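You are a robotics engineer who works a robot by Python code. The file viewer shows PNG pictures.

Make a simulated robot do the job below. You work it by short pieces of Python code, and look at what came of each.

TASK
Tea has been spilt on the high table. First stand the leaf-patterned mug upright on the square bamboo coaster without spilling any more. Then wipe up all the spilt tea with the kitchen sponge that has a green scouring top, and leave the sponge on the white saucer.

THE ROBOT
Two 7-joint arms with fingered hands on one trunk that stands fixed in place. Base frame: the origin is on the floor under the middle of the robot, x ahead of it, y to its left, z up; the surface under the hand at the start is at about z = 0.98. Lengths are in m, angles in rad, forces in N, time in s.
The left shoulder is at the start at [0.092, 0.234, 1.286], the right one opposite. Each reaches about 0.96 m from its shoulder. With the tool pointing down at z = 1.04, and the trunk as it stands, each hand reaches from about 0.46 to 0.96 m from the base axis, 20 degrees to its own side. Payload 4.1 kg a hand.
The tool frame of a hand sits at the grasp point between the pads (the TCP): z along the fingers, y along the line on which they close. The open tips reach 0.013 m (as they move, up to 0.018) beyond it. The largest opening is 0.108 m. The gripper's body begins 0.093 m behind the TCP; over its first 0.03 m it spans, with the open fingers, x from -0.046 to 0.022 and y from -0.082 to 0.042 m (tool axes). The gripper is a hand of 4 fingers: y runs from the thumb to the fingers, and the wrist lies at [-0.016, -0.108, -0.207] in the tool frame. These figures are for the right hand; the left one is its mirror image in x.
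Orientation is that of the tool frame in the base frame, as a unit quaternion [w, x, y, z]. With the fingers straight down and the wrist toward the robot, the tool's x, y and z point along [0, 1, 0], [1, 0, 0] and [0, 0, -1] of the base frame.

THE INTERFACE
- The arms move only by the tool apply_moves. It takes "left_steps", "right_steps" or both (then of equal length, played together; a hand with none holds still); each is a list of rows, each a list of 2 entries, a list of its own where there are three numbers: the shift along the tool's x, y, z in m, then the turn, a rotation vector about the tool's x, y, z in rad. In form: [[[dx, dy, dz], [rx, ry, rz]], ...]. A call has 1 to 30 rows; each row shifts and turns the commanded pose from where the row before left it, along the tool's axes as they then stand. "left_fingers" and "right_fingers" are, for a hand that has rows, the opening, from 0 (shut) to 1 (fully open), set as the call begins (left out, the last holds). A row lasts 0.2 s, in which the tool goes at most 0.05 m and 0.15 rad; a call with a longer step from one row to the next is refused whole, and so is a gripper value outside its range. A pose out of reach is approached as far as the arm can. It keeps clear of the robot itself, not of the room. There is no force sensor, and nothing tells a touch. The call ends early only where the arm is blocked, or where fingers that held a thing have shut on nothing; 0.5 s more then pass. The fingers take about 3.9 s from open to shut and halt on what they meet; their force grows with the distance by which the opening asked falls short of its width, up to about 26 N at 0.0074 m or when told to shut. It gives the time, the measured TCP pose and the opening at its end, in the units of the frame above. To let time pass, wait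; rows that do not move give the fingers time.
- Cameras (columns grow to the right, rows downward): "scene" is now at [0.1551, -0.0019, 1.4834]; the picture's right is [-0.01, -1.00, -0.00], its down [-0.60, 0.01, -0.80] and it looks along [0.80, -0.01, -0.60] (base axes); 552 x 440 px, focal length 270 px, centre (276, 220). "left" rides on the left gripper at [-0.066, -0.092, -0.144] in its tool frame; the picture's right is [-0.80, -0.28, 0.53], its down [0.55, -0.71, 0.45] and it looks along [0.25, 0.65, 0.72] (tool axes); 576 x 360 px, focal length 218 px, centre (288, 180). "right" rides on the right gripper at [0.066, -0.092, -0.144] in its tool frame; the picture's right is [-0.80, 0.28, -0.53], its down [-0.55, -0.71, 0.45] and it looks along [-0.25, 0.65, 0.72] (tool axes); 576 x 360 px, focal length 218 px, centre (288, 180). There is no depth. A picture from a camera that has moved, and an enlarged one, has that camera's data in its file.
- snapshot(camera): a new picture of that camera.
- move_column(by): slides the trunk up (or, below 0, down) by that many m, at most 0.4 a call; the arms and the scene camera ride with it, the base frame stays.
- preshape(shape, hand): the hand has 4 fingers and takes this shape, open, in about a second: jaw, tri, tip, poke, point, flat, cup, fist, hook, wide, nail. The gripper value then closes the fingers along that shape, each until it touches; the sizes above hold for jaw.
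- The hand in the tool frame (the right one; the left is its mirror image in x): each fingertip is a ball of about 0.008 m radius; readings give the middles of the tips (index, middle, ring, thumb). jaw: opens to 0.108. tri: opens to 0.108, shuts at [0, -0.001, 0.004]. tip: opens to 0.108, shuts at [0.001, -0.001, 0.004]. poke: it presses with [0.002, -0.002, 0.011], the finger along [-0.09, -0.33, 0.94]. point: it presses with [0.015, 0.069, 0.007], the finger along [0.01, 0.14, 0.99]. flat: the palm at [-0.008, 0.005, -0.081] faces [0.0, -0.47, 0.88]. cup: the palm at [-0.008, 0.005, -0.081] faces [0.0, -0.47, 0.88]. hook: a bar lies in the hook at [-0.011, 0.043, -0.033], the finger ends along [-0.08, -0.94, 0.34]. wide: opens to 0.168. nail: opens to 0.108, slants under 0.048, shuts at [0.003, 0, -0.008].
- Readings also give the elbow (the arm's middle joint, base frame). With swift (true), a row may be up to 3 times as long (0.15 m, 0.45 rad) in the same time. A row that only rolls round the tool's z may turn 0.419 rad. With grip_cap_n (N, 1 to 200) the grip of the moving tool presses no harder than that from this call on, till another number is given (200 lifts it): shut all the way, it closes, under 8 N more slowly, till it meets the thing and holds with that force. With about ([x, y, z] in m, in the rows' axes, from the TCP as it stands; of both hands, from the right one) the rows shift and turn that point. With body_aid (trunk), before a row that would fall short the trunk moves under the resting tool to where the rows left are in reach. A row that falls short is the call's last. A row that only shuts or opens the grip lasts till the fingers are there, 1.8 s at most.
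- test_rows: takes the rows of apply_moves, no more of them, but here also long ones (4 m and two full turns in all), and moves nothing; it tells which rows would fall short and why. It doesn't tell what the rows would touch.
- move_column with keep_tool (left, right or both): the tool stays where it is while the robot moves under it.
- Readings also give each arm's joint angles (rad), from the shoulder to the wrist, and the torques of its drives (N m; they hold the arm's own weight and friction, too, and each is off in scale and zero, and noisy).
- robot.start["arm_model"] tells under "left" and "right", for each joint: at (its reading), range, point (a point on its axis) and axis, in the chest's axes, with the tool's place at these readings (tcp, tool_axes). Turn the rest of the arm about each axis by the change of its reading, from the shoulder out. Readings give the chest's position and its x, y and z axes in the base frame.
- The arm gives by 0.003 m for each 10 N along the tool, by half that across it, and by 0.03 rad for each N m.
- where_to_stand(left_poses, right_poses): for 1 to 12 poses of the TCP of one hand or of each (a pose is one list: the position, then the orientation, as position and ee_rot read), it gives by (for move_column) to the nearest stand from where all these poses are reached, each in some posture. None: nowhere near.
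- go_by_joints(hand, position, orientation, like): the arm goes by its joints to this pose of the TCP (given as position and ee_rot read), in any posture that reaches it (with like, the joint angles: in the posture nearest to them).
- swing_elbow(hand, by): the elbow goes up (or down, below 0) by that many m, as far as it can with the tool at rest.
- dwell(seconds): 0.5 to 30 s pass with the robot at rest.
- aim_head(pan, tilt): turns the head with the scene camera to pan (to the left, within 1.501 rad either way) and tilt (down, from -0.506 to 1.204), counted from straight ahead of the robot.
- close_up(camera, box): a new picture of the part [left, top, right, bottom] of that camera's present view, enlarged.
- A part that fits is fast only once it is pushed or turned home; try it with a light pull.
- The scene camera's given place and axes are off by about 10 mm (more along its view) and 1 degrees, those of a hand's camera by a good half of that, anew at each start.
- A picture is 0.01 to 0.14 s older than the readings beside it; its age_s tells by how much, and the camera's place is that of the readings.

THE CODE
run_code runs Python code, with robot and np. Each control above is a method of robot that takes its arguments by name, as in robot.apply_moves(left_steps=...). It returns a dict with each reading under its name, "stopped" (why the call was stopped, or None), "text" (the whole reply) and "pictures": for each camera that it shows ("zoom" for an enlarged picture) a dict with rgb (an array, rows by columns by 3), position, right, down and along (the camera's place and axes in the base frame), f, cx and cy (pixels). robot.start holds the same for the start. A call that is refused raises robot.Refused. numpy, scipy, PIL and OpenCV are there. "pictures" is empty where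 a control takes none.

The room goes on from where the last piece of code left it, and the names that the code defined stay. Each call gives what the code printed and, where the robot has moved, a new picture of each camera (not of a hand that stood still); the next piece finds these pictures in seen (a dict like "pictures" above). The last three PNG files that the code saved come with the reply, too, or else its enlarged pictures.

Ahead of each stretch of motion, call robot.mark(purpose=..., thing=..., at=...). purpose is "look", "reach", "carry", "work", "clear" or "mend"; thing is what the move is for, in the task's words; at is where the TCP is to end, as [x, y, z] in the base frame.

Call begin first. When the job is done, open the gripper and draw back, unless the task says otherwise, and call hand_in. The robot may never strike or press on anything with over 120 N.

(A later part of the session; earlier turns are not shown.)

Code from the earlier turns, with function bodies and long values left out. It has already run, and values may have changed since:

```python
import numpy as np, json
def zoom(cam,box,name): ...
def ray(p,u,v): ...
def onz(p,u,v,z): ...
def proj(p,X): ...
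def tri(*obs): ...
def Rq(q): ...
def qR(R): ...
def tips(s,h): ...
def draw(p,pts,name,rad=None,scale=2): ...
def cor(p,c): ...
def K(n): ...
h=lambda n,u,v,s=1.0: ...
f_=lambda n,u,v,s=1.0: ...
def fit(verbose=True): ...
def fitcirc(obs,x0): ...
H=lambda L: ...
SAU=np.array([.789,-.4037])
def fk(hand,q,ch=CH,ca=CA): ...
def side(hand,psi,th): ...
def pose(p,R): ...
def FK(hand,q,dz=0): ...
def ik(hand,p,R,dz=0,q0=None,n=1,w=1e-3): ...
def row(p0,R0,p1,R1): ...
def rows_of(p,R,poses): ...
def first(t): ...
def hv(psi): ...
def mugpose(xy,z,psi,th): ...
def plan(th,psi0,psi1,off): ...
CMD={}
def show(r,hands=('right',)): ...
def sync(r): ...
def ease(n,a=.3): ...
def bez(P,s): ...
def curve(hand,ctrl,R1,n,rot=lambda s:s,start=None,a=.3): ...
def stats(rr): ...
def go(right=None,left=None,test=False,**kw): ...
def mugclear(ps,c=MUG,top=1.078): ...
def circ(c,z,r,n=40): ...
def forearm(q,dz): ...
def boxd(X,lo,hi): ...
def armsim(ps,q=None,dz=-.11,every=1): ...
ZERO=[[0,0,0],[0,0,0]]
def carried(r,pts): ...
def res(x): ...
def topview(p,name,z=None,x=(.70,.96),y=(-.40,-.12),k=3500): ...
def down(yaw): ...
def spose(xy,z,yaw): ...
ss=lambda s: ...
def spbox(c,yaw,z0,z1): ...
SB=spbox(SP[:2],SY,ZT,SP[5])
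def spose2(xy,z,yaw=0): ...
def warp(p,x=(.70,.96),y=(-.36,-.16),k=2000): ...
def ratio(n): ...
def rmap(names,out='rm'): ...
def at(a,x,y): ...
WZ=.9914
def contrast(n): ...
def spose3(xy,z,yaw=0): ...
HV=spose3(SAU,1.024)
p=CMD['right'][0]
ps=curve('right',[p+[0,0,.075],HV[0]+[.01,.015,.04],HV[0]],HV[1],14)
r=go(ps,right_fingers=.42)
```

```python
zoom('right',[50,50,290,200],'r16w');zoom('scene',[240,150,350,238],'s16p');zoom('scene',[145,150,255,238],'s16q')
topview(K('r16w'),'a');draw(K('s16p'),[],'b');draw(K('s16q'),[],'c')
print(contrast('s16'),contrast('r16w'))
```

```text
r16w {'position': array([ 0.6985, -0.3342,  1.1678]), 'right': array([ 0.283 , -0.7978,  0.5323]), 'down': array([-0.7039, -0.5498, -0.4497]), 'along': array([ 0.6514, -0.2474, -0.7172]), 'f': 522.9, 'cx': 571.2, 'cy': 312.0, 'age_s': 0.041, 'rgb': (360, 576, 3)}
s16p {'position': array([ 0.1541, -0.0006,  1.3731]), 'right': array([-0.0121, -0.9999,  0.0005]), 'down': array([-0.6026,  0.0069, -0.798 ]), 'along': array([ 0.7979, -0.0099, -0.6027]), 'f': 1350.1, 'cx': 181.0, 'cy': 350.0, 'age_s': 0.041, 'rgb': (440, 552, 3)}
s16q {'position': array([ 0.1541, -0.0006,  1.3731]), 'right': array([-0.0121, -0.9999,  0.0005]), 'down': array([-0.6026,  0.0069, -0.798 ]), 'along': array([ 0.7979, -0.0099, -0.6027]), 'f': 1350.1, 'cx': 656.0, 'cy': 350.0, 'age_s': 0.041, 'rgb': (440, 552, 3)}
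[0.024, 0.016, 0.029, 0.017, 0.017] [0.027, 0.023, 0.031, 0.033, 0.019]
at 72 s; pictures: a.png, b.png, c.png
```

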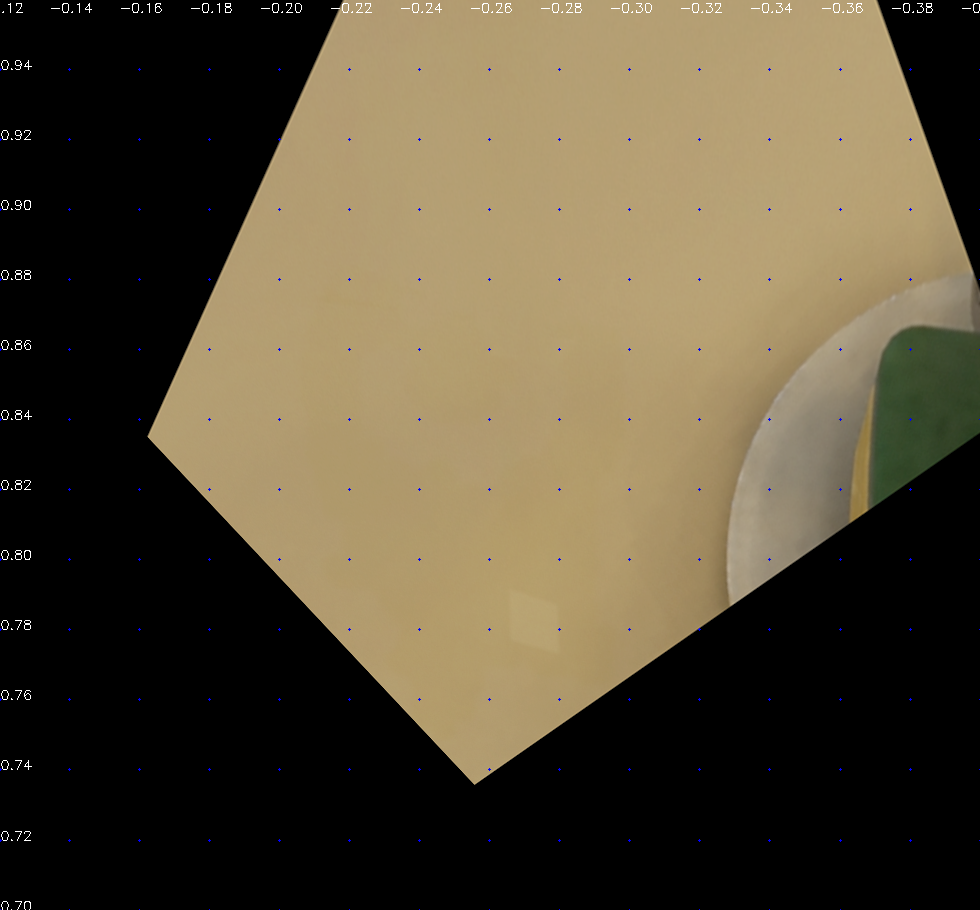

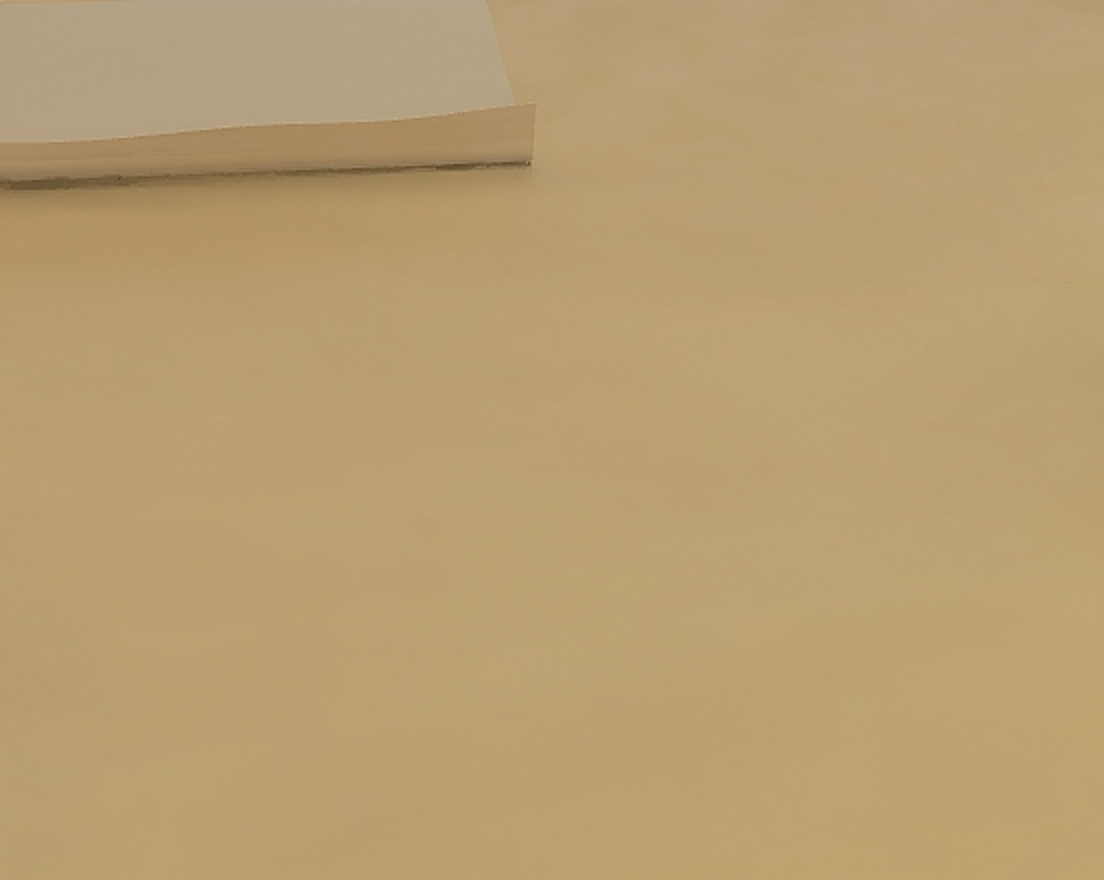

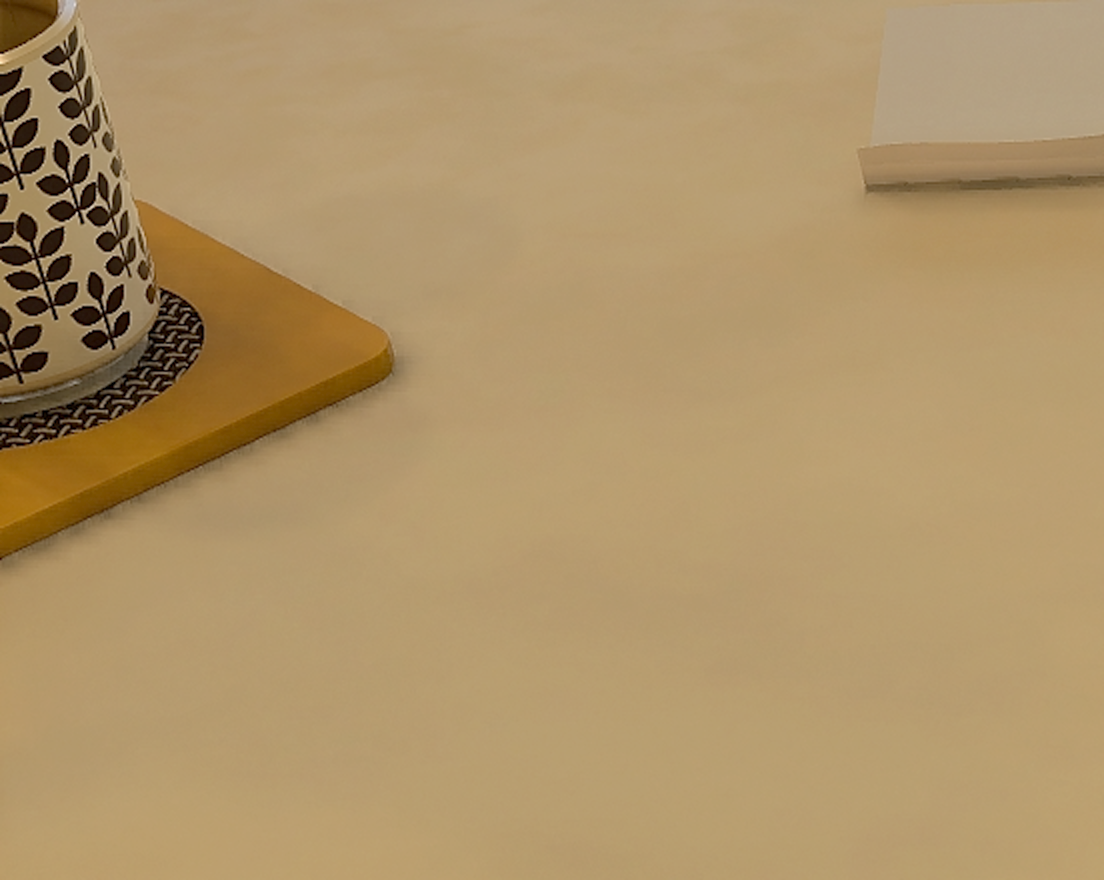

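```python
p,R=CMD['right']
r=go([(p+np.array([.002,.002,-.0135])*s,R) for s in(.25,.6,.87,1)])
zoom('scene',[315,140,415,220],'s17');zoom('right',[50,50,290,200],'r17w');zoom('scene',[375,140,475,220],'s17b');zoom('right',[180,130,400,340],'r17')
print(contrast('s17'),contrast('r17w'))
draw(K('s17b'),[],'a');draw(K('r17'),[],'b');rmap(['s16','s17','r16w','r17w'])
```

```text
['every row is in reach'] [(np.float64(0.004827589978446894), np.float64(0.0))]
stopped: None t 73.6 chest [0.0043, 0.0003, 1.1576]
right [ 0.7921 -0.398   1.0096] gap 0.0443 elbow [0.3541, -0.4902, 1.2949] q [1.742, 1.196, -1.925, 1.489, 1.497, -0.67, 0.775] tq [23.67, 5.8, 8.98, -3.12, -1.1, 0.57, -0.08]
   err [ 0.0011 -0.0013 -0.0009] [-0.0014 -0.0014  0.0014]
s17 {'position': array([ 0.154 , -0.0005,  1.3732]), 'right': array([-0.012 , -0.9999,  0.0005]), 'down': array([-0.6026,  0.0068, -0.798 ]), 'along': array([ 0.7979, -0.0099, -0.6026]), 'f': 1485.1, 'cx': -213.5, 'cy': 440.0, 'age_s': 0.029, 'rgb': (440, 552, 3)}
r17w {'position': array([ 0.7001, -0.3332,  1.154 ]), 'right': array([ 0.2835, -0.7972,  0.5331]), 'down': array([-0.7038, -0.5506, -0.449 ]), 'along': array([ 0.6514, -0.2478, -0.7171]), 'f': 522.9, 'cx': 571.2, 'cy': 312.0, 'age_s': 0.029, 'rgb': (360, 576, 3)}
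s17b {'position': array([ 0.154 , -0.0005,  1.3732]), 'right': array([-0.012 , -0.9999,  0.0005]), 'down': array([-0.6026,  0.0068, -0.798 ]), 'along': array([ 0.7979, -0.0099, -0.6026]), 'f': 1485.1, 'cx': -543.5, 'cy': 440.0, 'age_s': 0.029, 'rgb': (440, 552, 3)}
r17 {'position': array([ 0.7001, -0.3332,  1.154 ]), 'right': array([ 0.2835, -0.7972,  0.5331]), 'down': array([-0.7038, -0.5506, -0.449 ]), 'along': array([ 0.6514, -0.2478, -0.7171]), 'f': 373.5, 'cx': 284.6, 'cy': 85.7, 'age_s': 0.029, 'rgb': (360, 576, 3)}
[0.021, 0.023, 0.036, 0.016, 0.019] [0.025, 0.015, -0.583, 0.03, 0.02]
at 74 s; pictures: scene, right, a.png, b.png, rm.png
```

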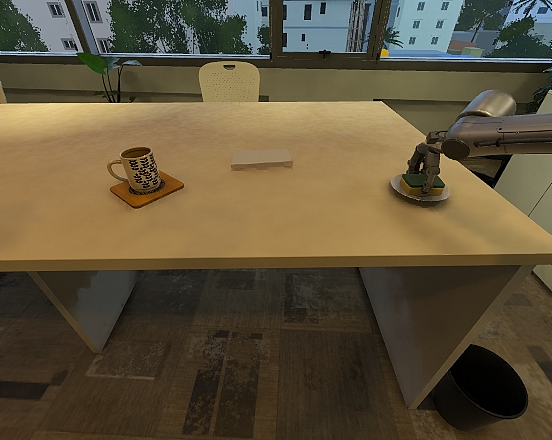

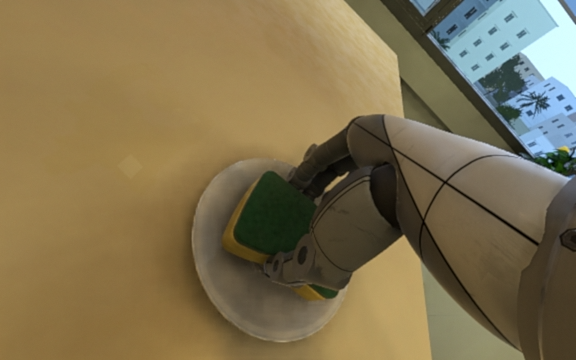

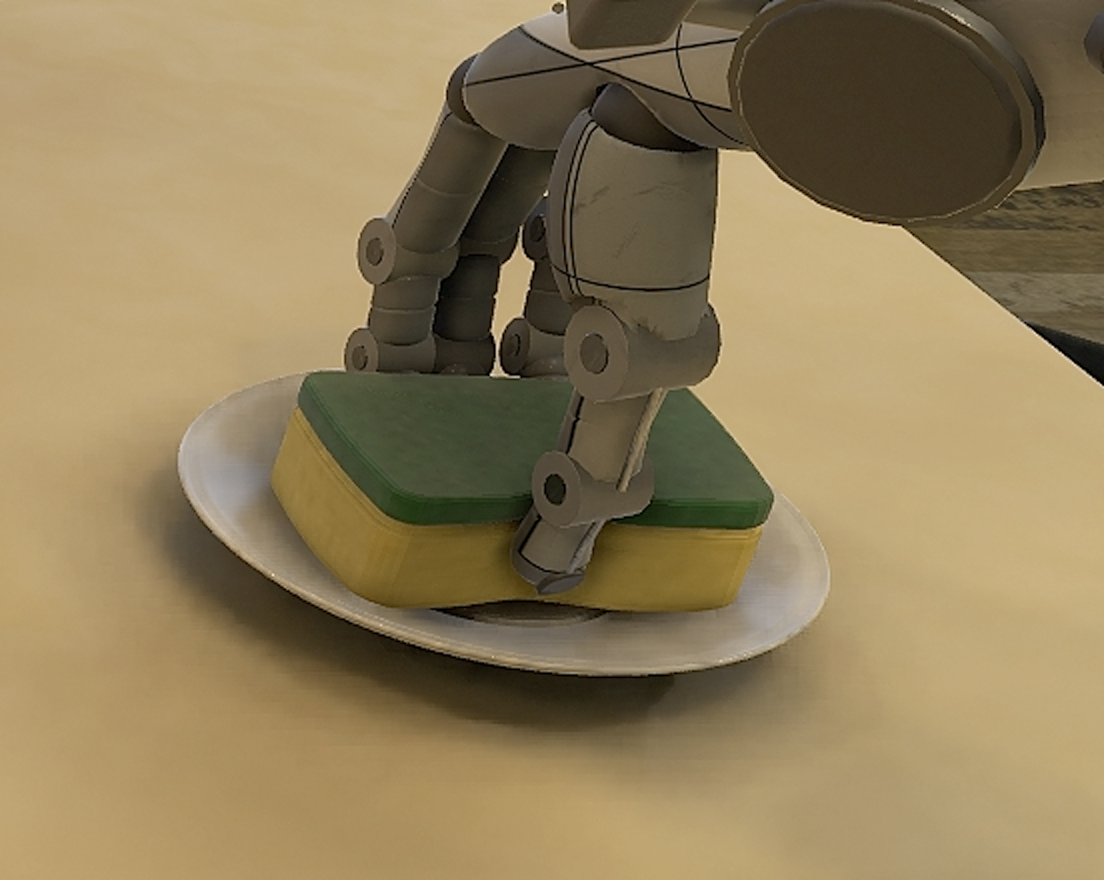

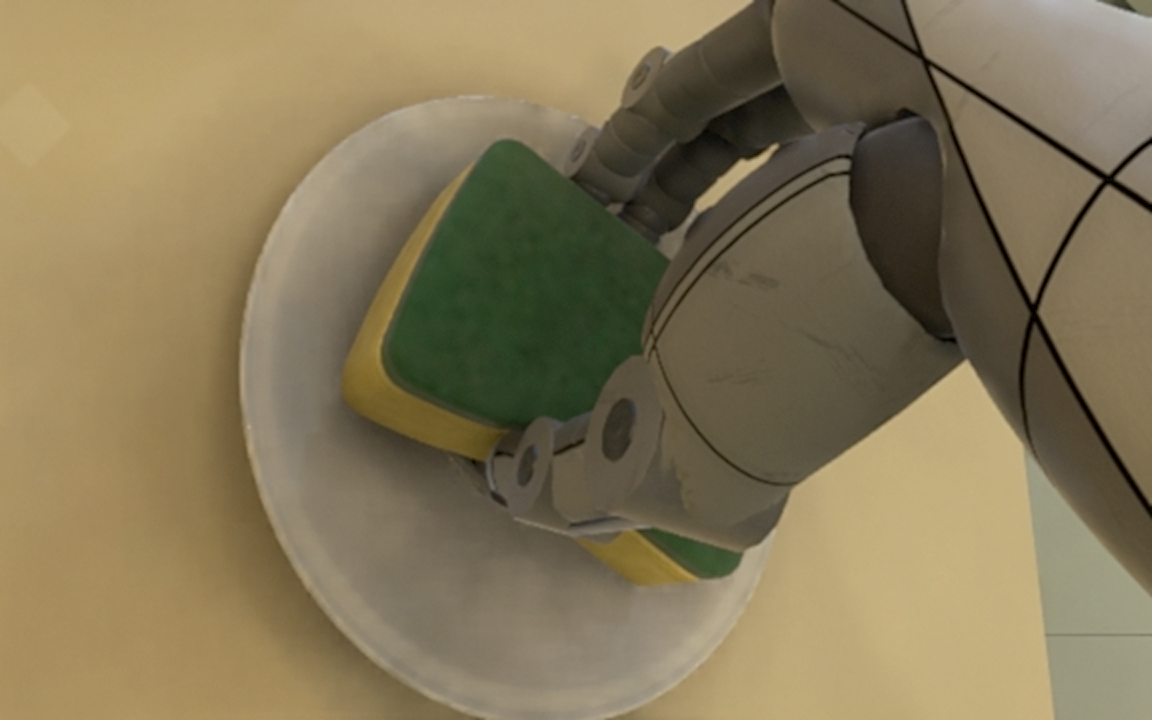

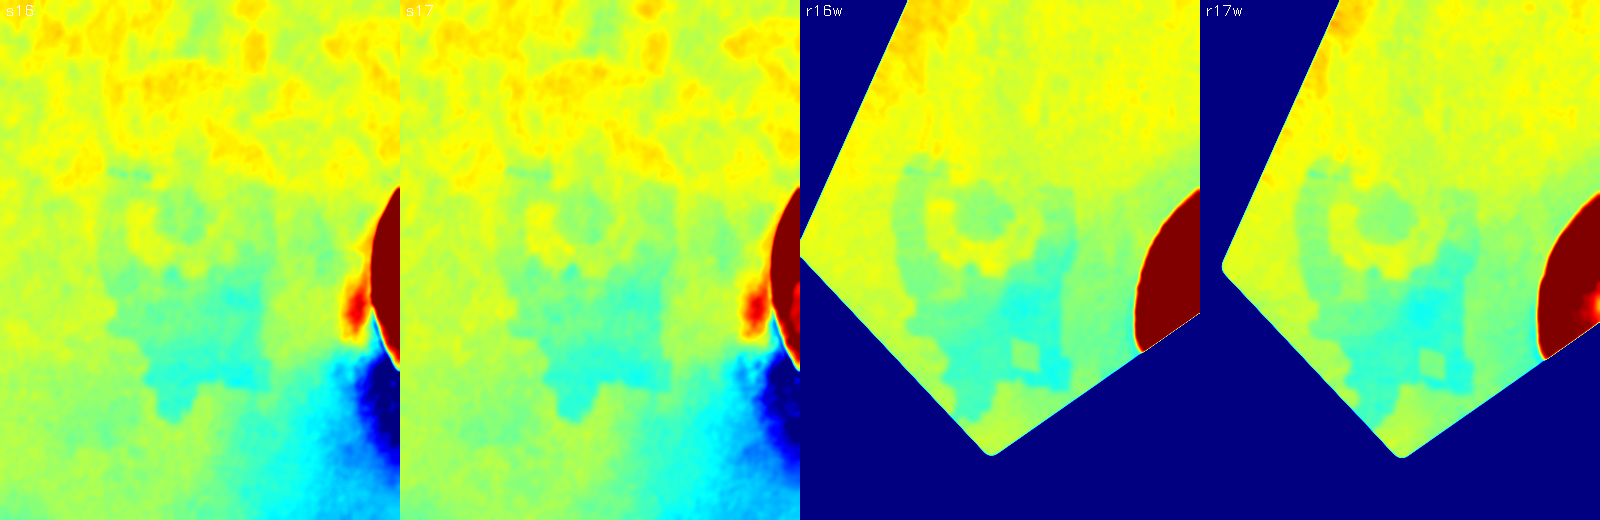

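```python
r=robot.dwell(seconds=7);show(r)
zoom('scene',[315,140,415,220],'s18');zoom('right',[50,50,290,200],'r18w')
print(contrast('s18'),contrast('r18w'))
rmap(['s17','s18','r17w','r18w'])
```

```text
stopped: None t 80.6 chest [0.0043, 0.0003, 1.1576]
right [ 0.7921 -0.3979  1.0096] gap 0.0443 elbow [0.3541, -0.4902, 1.2949] q [1.742, 1.196, -1.925, 1.491, 1.497, -0.67, 0.775] tq [23.95, 5.93, 9.13, -3.58, -1.03, 0.56, -0.07]
   err [ 0.0011 -0.0012 -0.0009] [-0.0014 -0.0014  0.0014]
s18 {'position': array([ 0.154 , -0.0005,  1.3732]), 'right': array([-0.012 , -0.9999,  0.0005]), 'down': array([-0.6026,  0.0068, -0.798 ]), 'along': array([ 0.798 , -0.0099, -0.6026]), 'f': 1485.1, 'cx': -213.5, 'cy': 440.0, 'age_s': 0.023, 'rgb': (440, 552, 3)}
r18w {'position': array([ 0.7   , -0.3331,  1.1541]), 'right': array([ 0.2836, -0.7972,  0.533 ]), 'down': array([-0.7036, -0.5507, -0.4491]), 'along': array([ 0.6515, -0.2477, -0.7171]), 'f': 522.9, 'cx': 571.2, 'cy': 312.0, 'age_s': 0.023, 'rgb': (360, 576, 3)}
[0.02, 0.019, 0.033, 0.018, 0.018] [0.026, 0.016, -0.583, 0.029, 0.019]
at 81 s; pictures: scene, s18.png, r18w.png, rm.png
```

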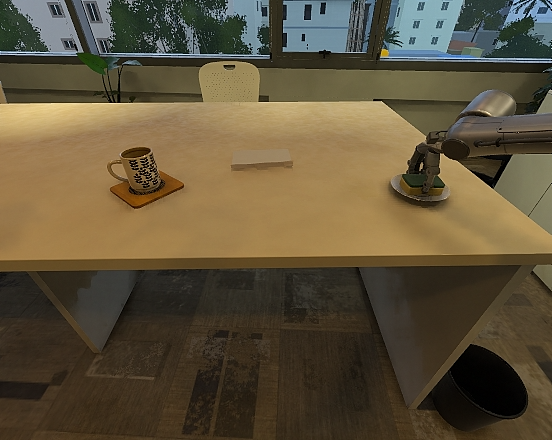

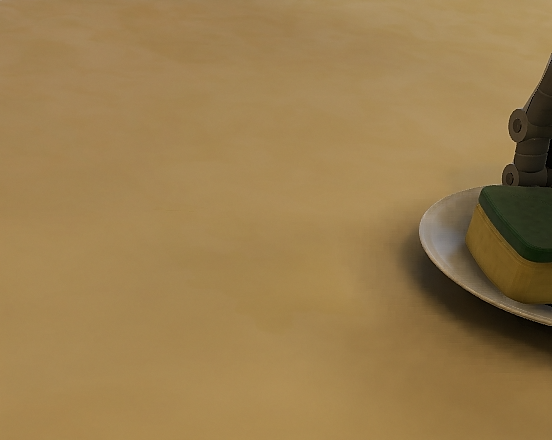

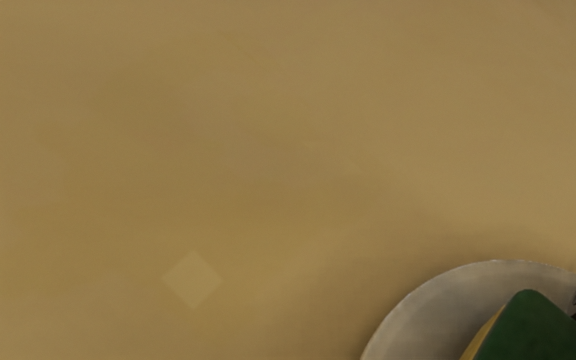

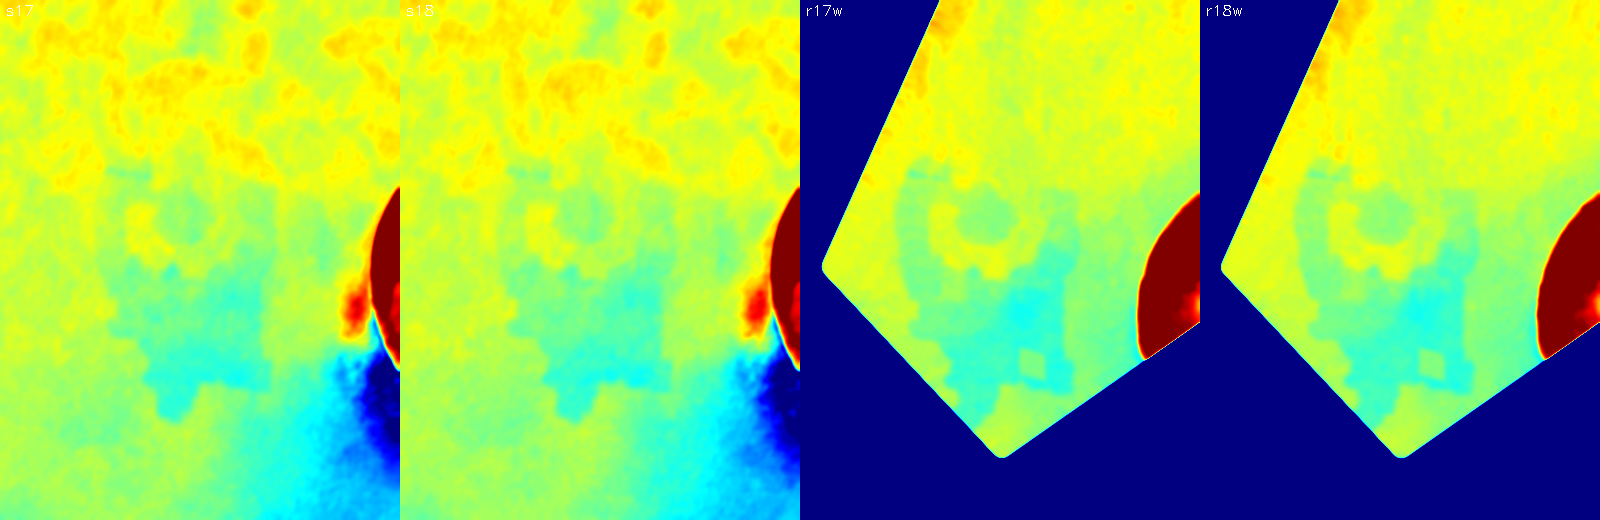

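```python
WZ=.9925
A=spose3([.765,-.258],WZ)
robot.mark(purpose='mend',thing='spilt tea',at=A[0].tolist())
p=CMD['right'][0]
ps=curve('right',[p+[0,0,.06],A[0]+[0,0,.085],A[0]],A[1],13)
print([np.round(a,3).tolist() for a,b in ps])
r=go(ps)
assert r['stopped'] is None
ps=[spose3([.765+.14*s,-.253-.005*(1-ss(s/.2))-.011*np.sin(2*np.pi*3*s)],WZ) for s in ease(30,.06)]
robot.mark(purpose='work',thing='spilt tea',at=ps[-1][0].tolist())
r=go(ps)
zoom('scene',[315,140,415,220],'s19');zoom('right',[150,160,400,360],'r19')
print(contrast('s19'),contrast('r19'))
draw(K('s19'),[],'a');rmap(['s15','s19','r15','r19'])
```

```text
[[0.791, -0.397, 1.012], [0.791, -0.395, 1.021], [0.789, -0.387, 1.035], [0.786, -0.37, 1.047], [0.783, -0.35, 1.054], [0.779, -0.329, 1.056], [0.775, -0.308, 1.054], [0.771, -0.288, 1.047], [0.768, -0.271, 1.036], [0.766, -0.259, 1.019], [0.765, -0.254, 1.003], [0.765, -0.253, 0.994], [0.765, -0.253, 0.992]]
['every row is in reach'] [(np.float64(0.021261188544643032), np.float64(3.3306690738754696e-16))]
stopped: None t 83.3 chest [0.0027, 0.0008, 1.1568]
right [ 0.766  -0.2538  0.9955] gap 0.0442 elbow [0.3828, -0.4518, 1.3073] q [1.803, 1.075, -1.965, 1.726, 1.194, -0.749, 1.276] tq [19.94, 5.21, 7.37, -2.17, -0.57, 0.27, -0.11]
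   err [ 0.001  -0.0008  0.003 ] [-0.0014 -0.0042  0.0028]
['every row is in reach'] [(np.float64(0.009294590644097066), np.float64(0.0))]
stopped: None t 89.9 chest [0.0038, 0.0007, 1.1564]
right [ 0.905  -0.2468  0.9946] gap 0.0446 elbow [0.457, -0.3326, 1.2431] q [1.672, 0.682, -1.801, 0.904, 1.644, -0.777, 0.658] tq [26.41, 9.72, 5.63, -4.04, -1.04, 0.43, -0.19]
   err [0.     0.0012 0.0021] [-0.0014 -0.0014  0.0028]
s19 {'position': array([0.1536, 0.001 , 1.3728]), 'right': array([-0.0119, -0.9999,  0.0016]), 'down': array([-0.6023,  0.0059, -0.7982]), 'along': array([ 0.7982, -0.0105, -0.6024]), 'f': 1485.1, 'cx': -213.5, 'cy': 440.0, 'age_s': 0.025, 'rgb': (440, 552, 3)}
r19 {'position': array([ 0.8139, -0.1815,  1.1398]), 'right': array([ 0.2845, -0.7966,  0.5335]), 'down': array([-0.7033, -0.5516, -0.4486]), 'along': array([ 0.6516, -0.2475, -0.717 ]), 'f': 392.2, 'cx': 311.4, 'cy': 36.0, 'age_s': 0.025, 'rgb': (360, 576, 3)}
[0.003, -0.009, -0.009, -0.007, -0.01] [0.0, 0.0, 0.0, 0.0, -0.018]
at 90 s; pictures: scene, right, r19.png, a.png, rm.png
```

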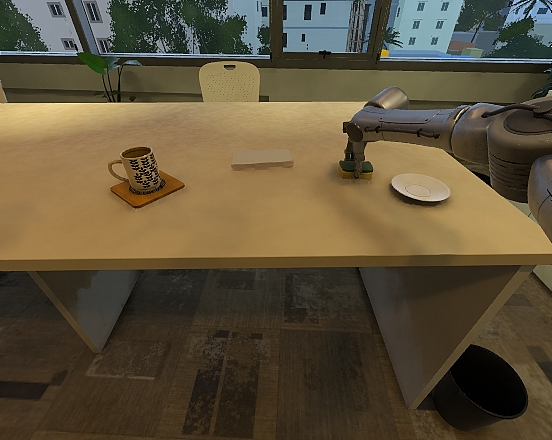

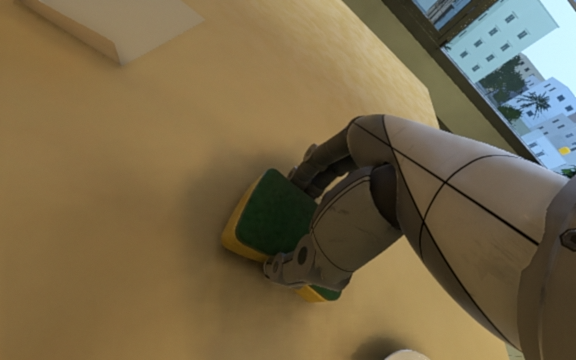

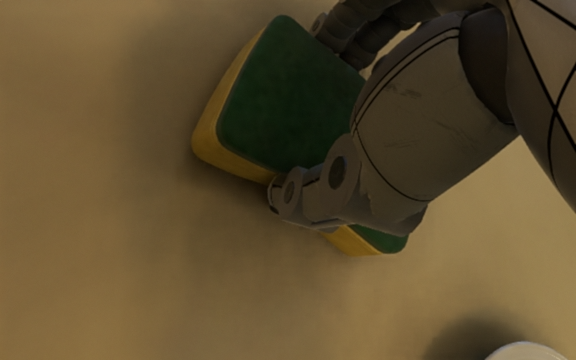

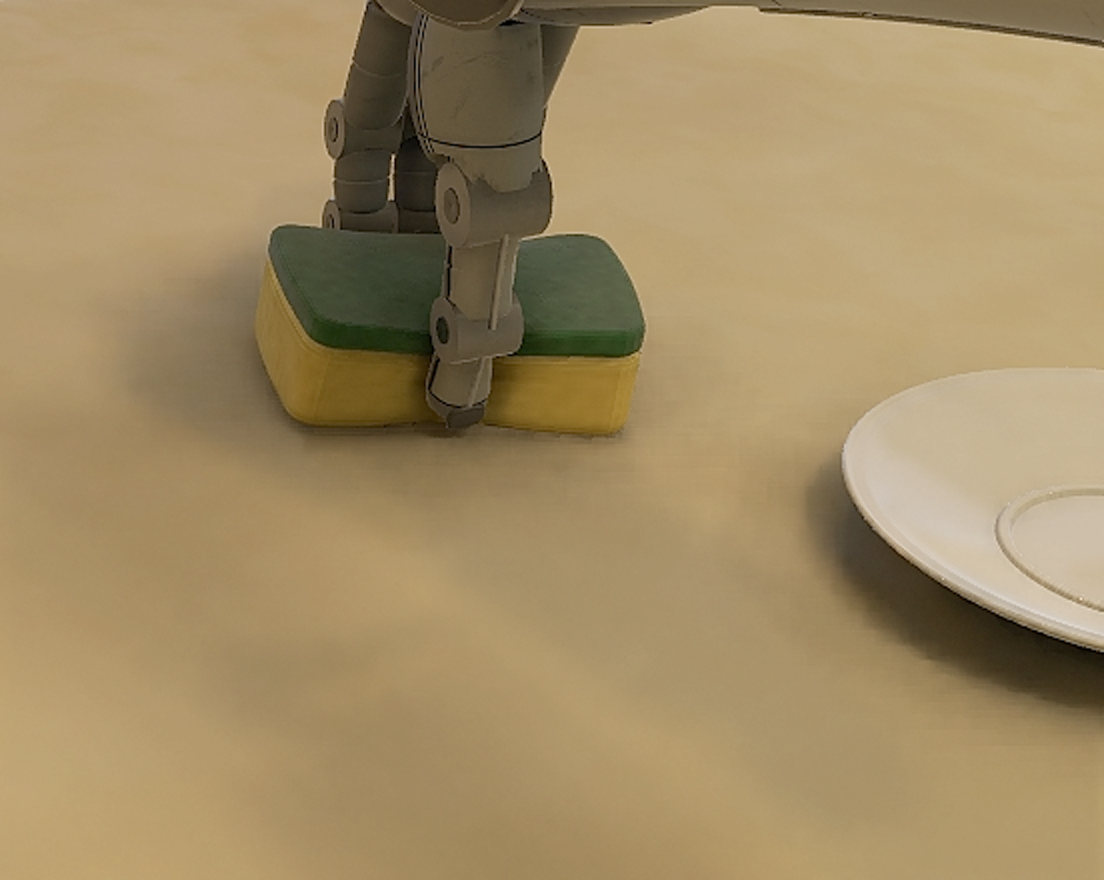

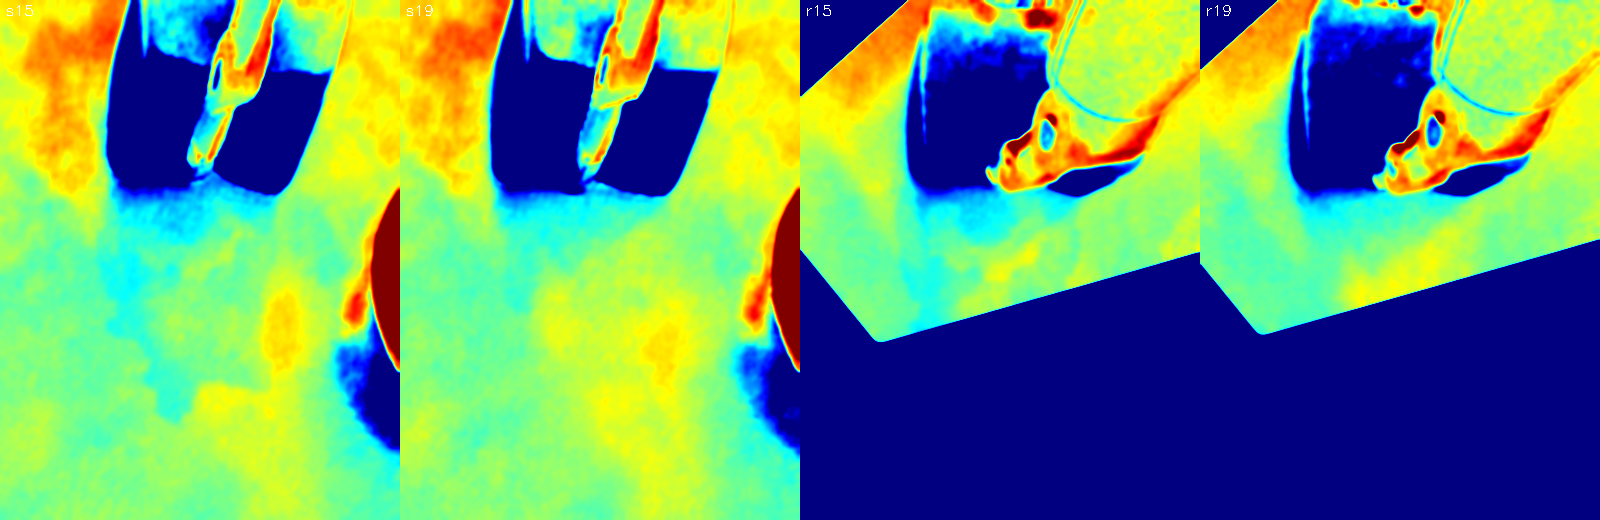

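```python
F=(spose3(SAU,1.0105)[0]+[.002,.001,0],down(0))
robot.mark(purpose='carry',thing='kitchen sponge with the green scouring top',at=F[0].tolist())
p=CMD['right'][0]
ps=curve('right',[p+[0,0,.07],F[0]+[0,0,.06],F[0]+[0,0,.04],F[0]],F[1],15,a=.35)
print([np.round(a,3).tolist() for a,b in ps])
r=go(ps)
zoom('scene',[315,140,415,220],'s20');zoom('right',[50,50,290,200],'r20w');zoom('scene',[375,140,475,220],'s20b')
print(contrast('s20'),contrast('r20w'))
draw(K('s20b'),[],'a');draw(K('r20w'),[],'b');rmap(['s18','s20','r18w','r20w'])
```

```text
[[0.905, -0.248, 0.994], [0.904, -0.249, 1.0], [0.901, -0.253, 1.012], [0.893, -0.263, 1.026], [0.881, -0.279, 1.037], [0.868, -0.296, 1.045], [0.854, -0.314, 1.051], [0.84, -0.333, 1.054], [0.826, -0.351, 1.055], [0.812, -0.37, 1.053], [0.799, -0.387, 1.046], [0.792, -0.396, 1.031], [0.791, -0.398, 1.019], [0.791, -0.398, 1.012], [0.791, -0.398, 1.01]]
['every row is in reach'] [(np.float64(0.023348627524084353), np.float64(0.0))]
stopped: None t 93.6 chest [0.0035, -0.0002, 1.1571]
right [ 0.7921 -0.3981  1.0099] gap 0.0444 elbow [0.3515, -0.4928, 1.2967] q [1.735, 1.196, -1.915, 1.491, 1.492, -0.675, 0.775] tq [23.72, 5.54, 9.14, -3.47, -1.15, 0.59, -0.07]
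   err [ 0.0011 -0.0004 -0.0006] [-0.0014 -0.0014  0.0028]
s20 {'position': array([ 0.154 , -0.0005,  1.3735]), 'right': array([-0.012 , -0.9999,  0.0005]), 'down': array([-0.6026,  0.0068, -0.798 ]), 'along': array([ 0.798 , -0.0099, -0.6026]), 'f': 1485.1, 'cx': -213.5, 'cy': 440.0, 'age_s': 0.023, 'rgb': (440, 552, 3)}
r20w {'position': array([ 0.7008, -0.3331,  1.1543]), 'right': array([ 0.2835, -0.7982,  0.5315]), 'down': array([-0.7036, -0.5497, -0.4504]), 'along': array([ 0.6516, -0.2464, -0.7174]), 'f': 522.9, 'cx': 571.2, 'cy': 312.0, 'age_s': 0.023, 'rgb': (360, 576, 3)}
s20b {'position': array([ 0.154 , -0.0005,  1.3735]), 'right': array([-0.012 , -0.9999,  0.0005]), 'down': array([-0.6026,  0.0068, -0.798 ]), 'along': array([ 0.798 , -0.0099, -0.6026]), 'f': 1485.1, 'cx': -543.5, 'cy': 440.0, 'age_s': 0.023, 'rgb': (440, 552, 3)}
[0.003, -0.002, 0.006, -0.012, 0.0] [0.001, -0.005, -0.613, 0.005, -0.006]
at 94 s; pictures: scene, right, a.png, b.png, rm.png
```

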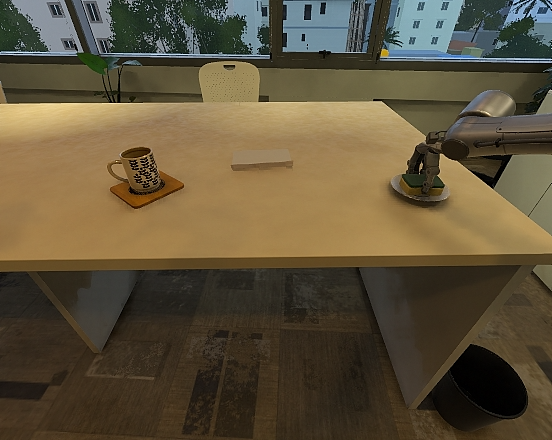

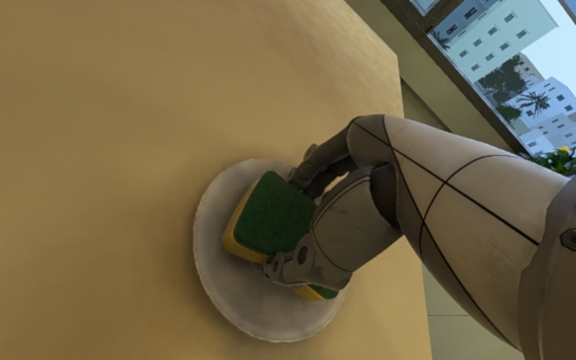

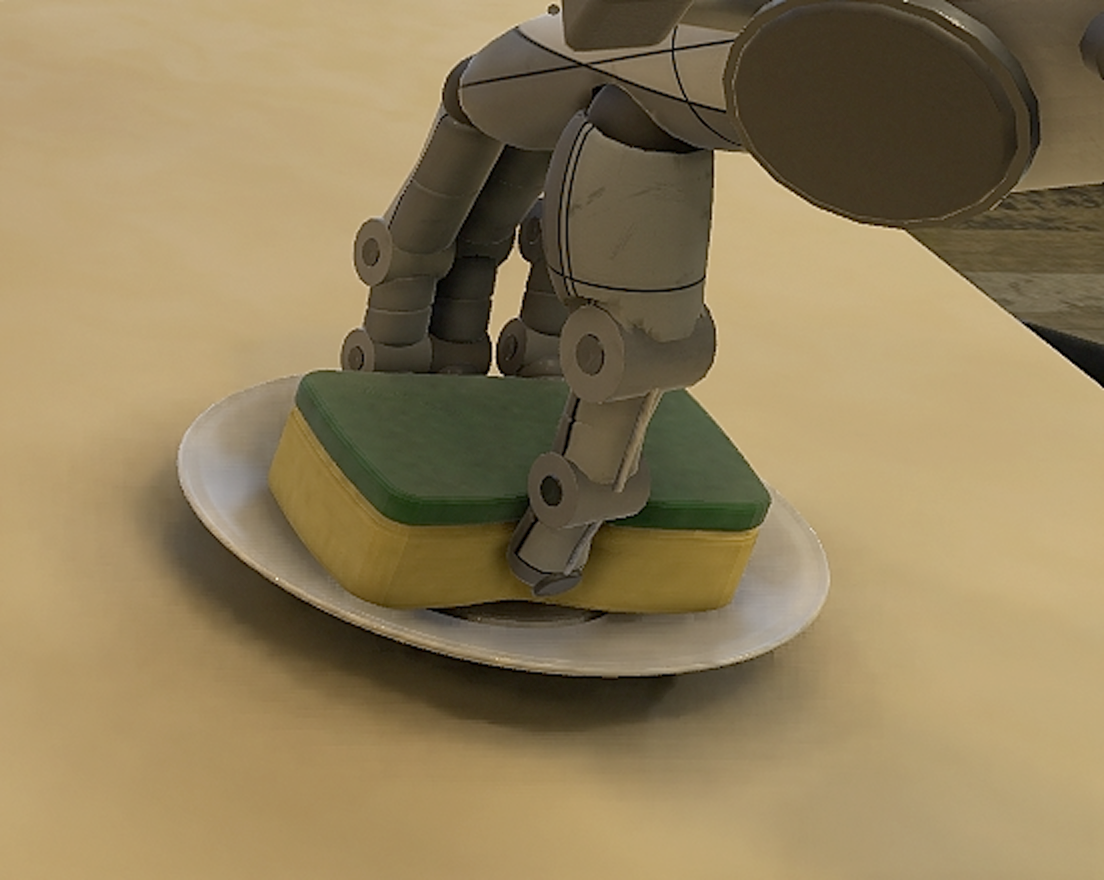

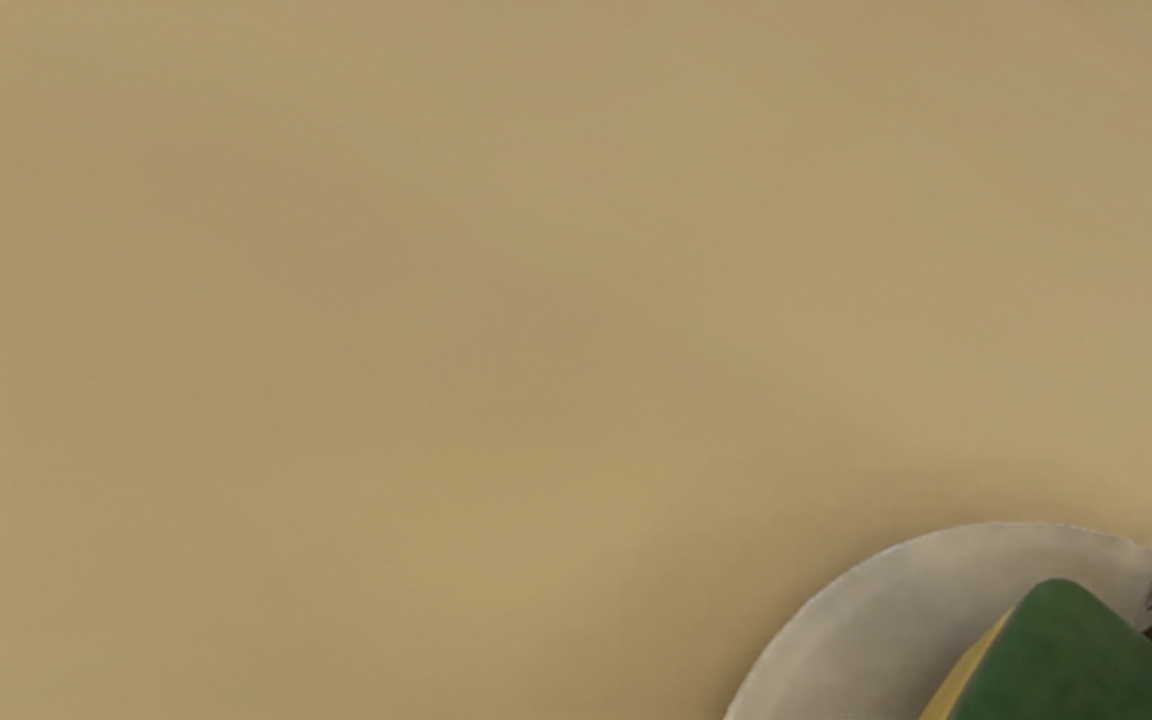

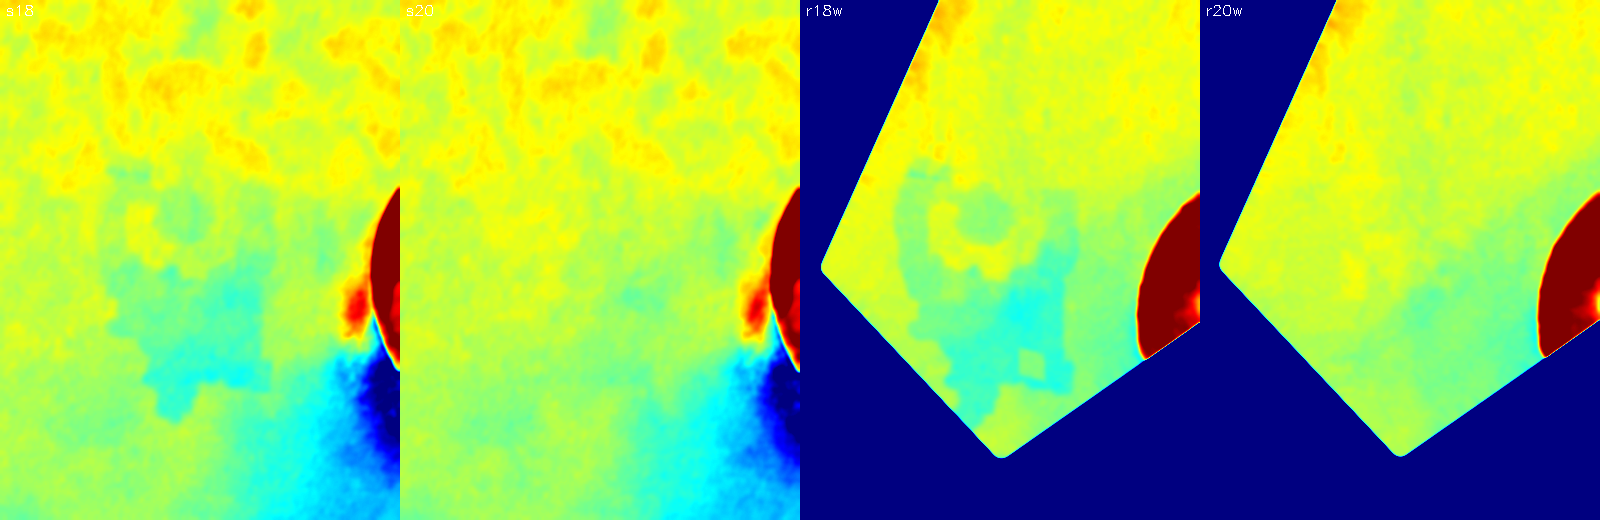

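```python
p,R=CMD['right'];E_=p+[-.06,0,.15]
robot.mark(purpose='clear',thing='kitchen sponge with the green scouring top',at=E_.tolist())
r=robot.apply_moves(right_steps=[ZERO],right_fingers=0.76);show(r);print(r['right_fingertips'])
assert r['right_finger_gap']>.072
r=go(curve('right',[p+[0,0,.1],E_],R,9),right_fingers=1.0)
zoom('scene',[375,145,475,225],'s21');zoom('scene',[85,120,210,220],'s21m');zoom('left',[330,0,560,144],'l21')
```

```text
stopped: None t 94.6 chest [0.0035, -0.0002, 1.1571]
right [ 0.7921 -0.3981  1.0098] gap 0.0825 elbow [0.3515, -0.4928, 1.2967] q [1.735, 1.196, -1.915, 1.491, 1.492, -0.675, 0.777] tq [24.07, 6.69, 9.24, -3.4, -1.18, 0.62, -0.1]
   err [ 0.0011 -0.0004 -0.0007] [-0.0014 -0.0014  0.0028]
[[0.0087, 0.0497, 0.0051], [-0.009, 0.0491, 0.0039], [-0.0277, 0.0499, -0.0002], [-0.0061, -0.049, 0.0031]]
['every row is in reach'] [(np.float64(0.025203323781645002), np.float64(3.3306690738754696e-16))]
stopped: None t 96.8 chest [0.0033, -0.0002, 1.1567]
right [ 0.7318 -0.3988  1.1591] gap 0.1022 elbow [0.2876, -0.5134, 1.3577] q [1.993, 1.36, -1.859, 1.628, 1.637, -0.946, 0.686] tq [20.71, 0.91, 10.38, -3.94, -1.2, 0.58, -0.05]
   err [ 0.0008 -0.0011 -0.0014] [ 0.     -0.0028  0.0028]
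s21 {'position': array([ 0.1538, -0.0006,  1.373 ]), 'right': array([-0.012 , -0.9999,  0.0005]), 'down': array([-0.6025,  0.0069, -0.7981]), 'along': array([ 0.798 , -0.0098, -0.6025]), 'f': 1485.1, 'cx': -543.5, 'cy': 412.5, 'age_s': 0.035, 'rgb': (440, 552, 3)}
s21m {'position': array([ 0.1538, -0.0006,  1.373 ]), 'right': array([-0.012 , -0.9999,  0.0005]), 'down': array([-0.6025,  0.0069, -0.7981]), 'along': array([ 0.798 , -0.0098, -0.6025]), 'f': 1188.1, 'cx': 841.4, 'cy': 440.0, 'age_s': 0.035, 'rgb': (440, 552, 3)}
l21 {'position': array([0.4581, 0.4074, 1.3443]), 'right': array([ 0.0009, -0.8464, -0.5325]), 'down': array([-0.8528,  0.2776, -0.4425]), 'along': array([ 0.5223,  0.4544, -0.7215]), 'f': 544.7, 'cx': -104.5, 'cy': 450.0, 'age_s': 0.038, 'rgb': (360, 576, 3)}
at 97 s; pictures: scene, right, s21.png, s21m.png, l21.png
```

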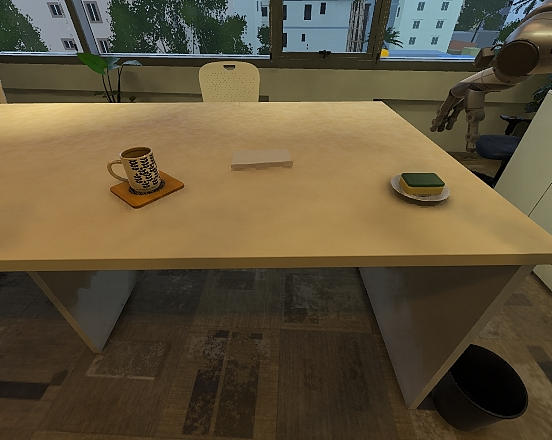

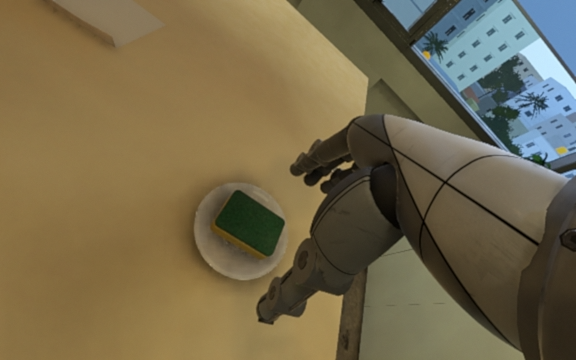

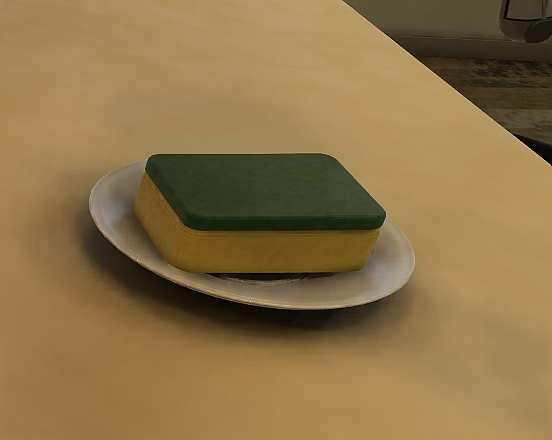

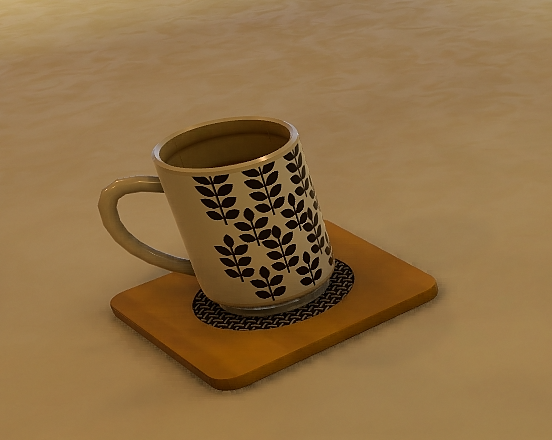

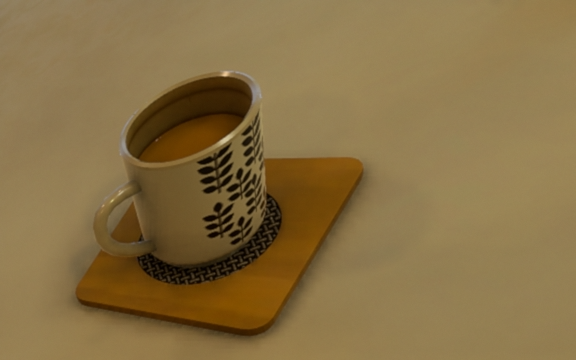

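Request:
hand_in()

```text
Handed in.
```

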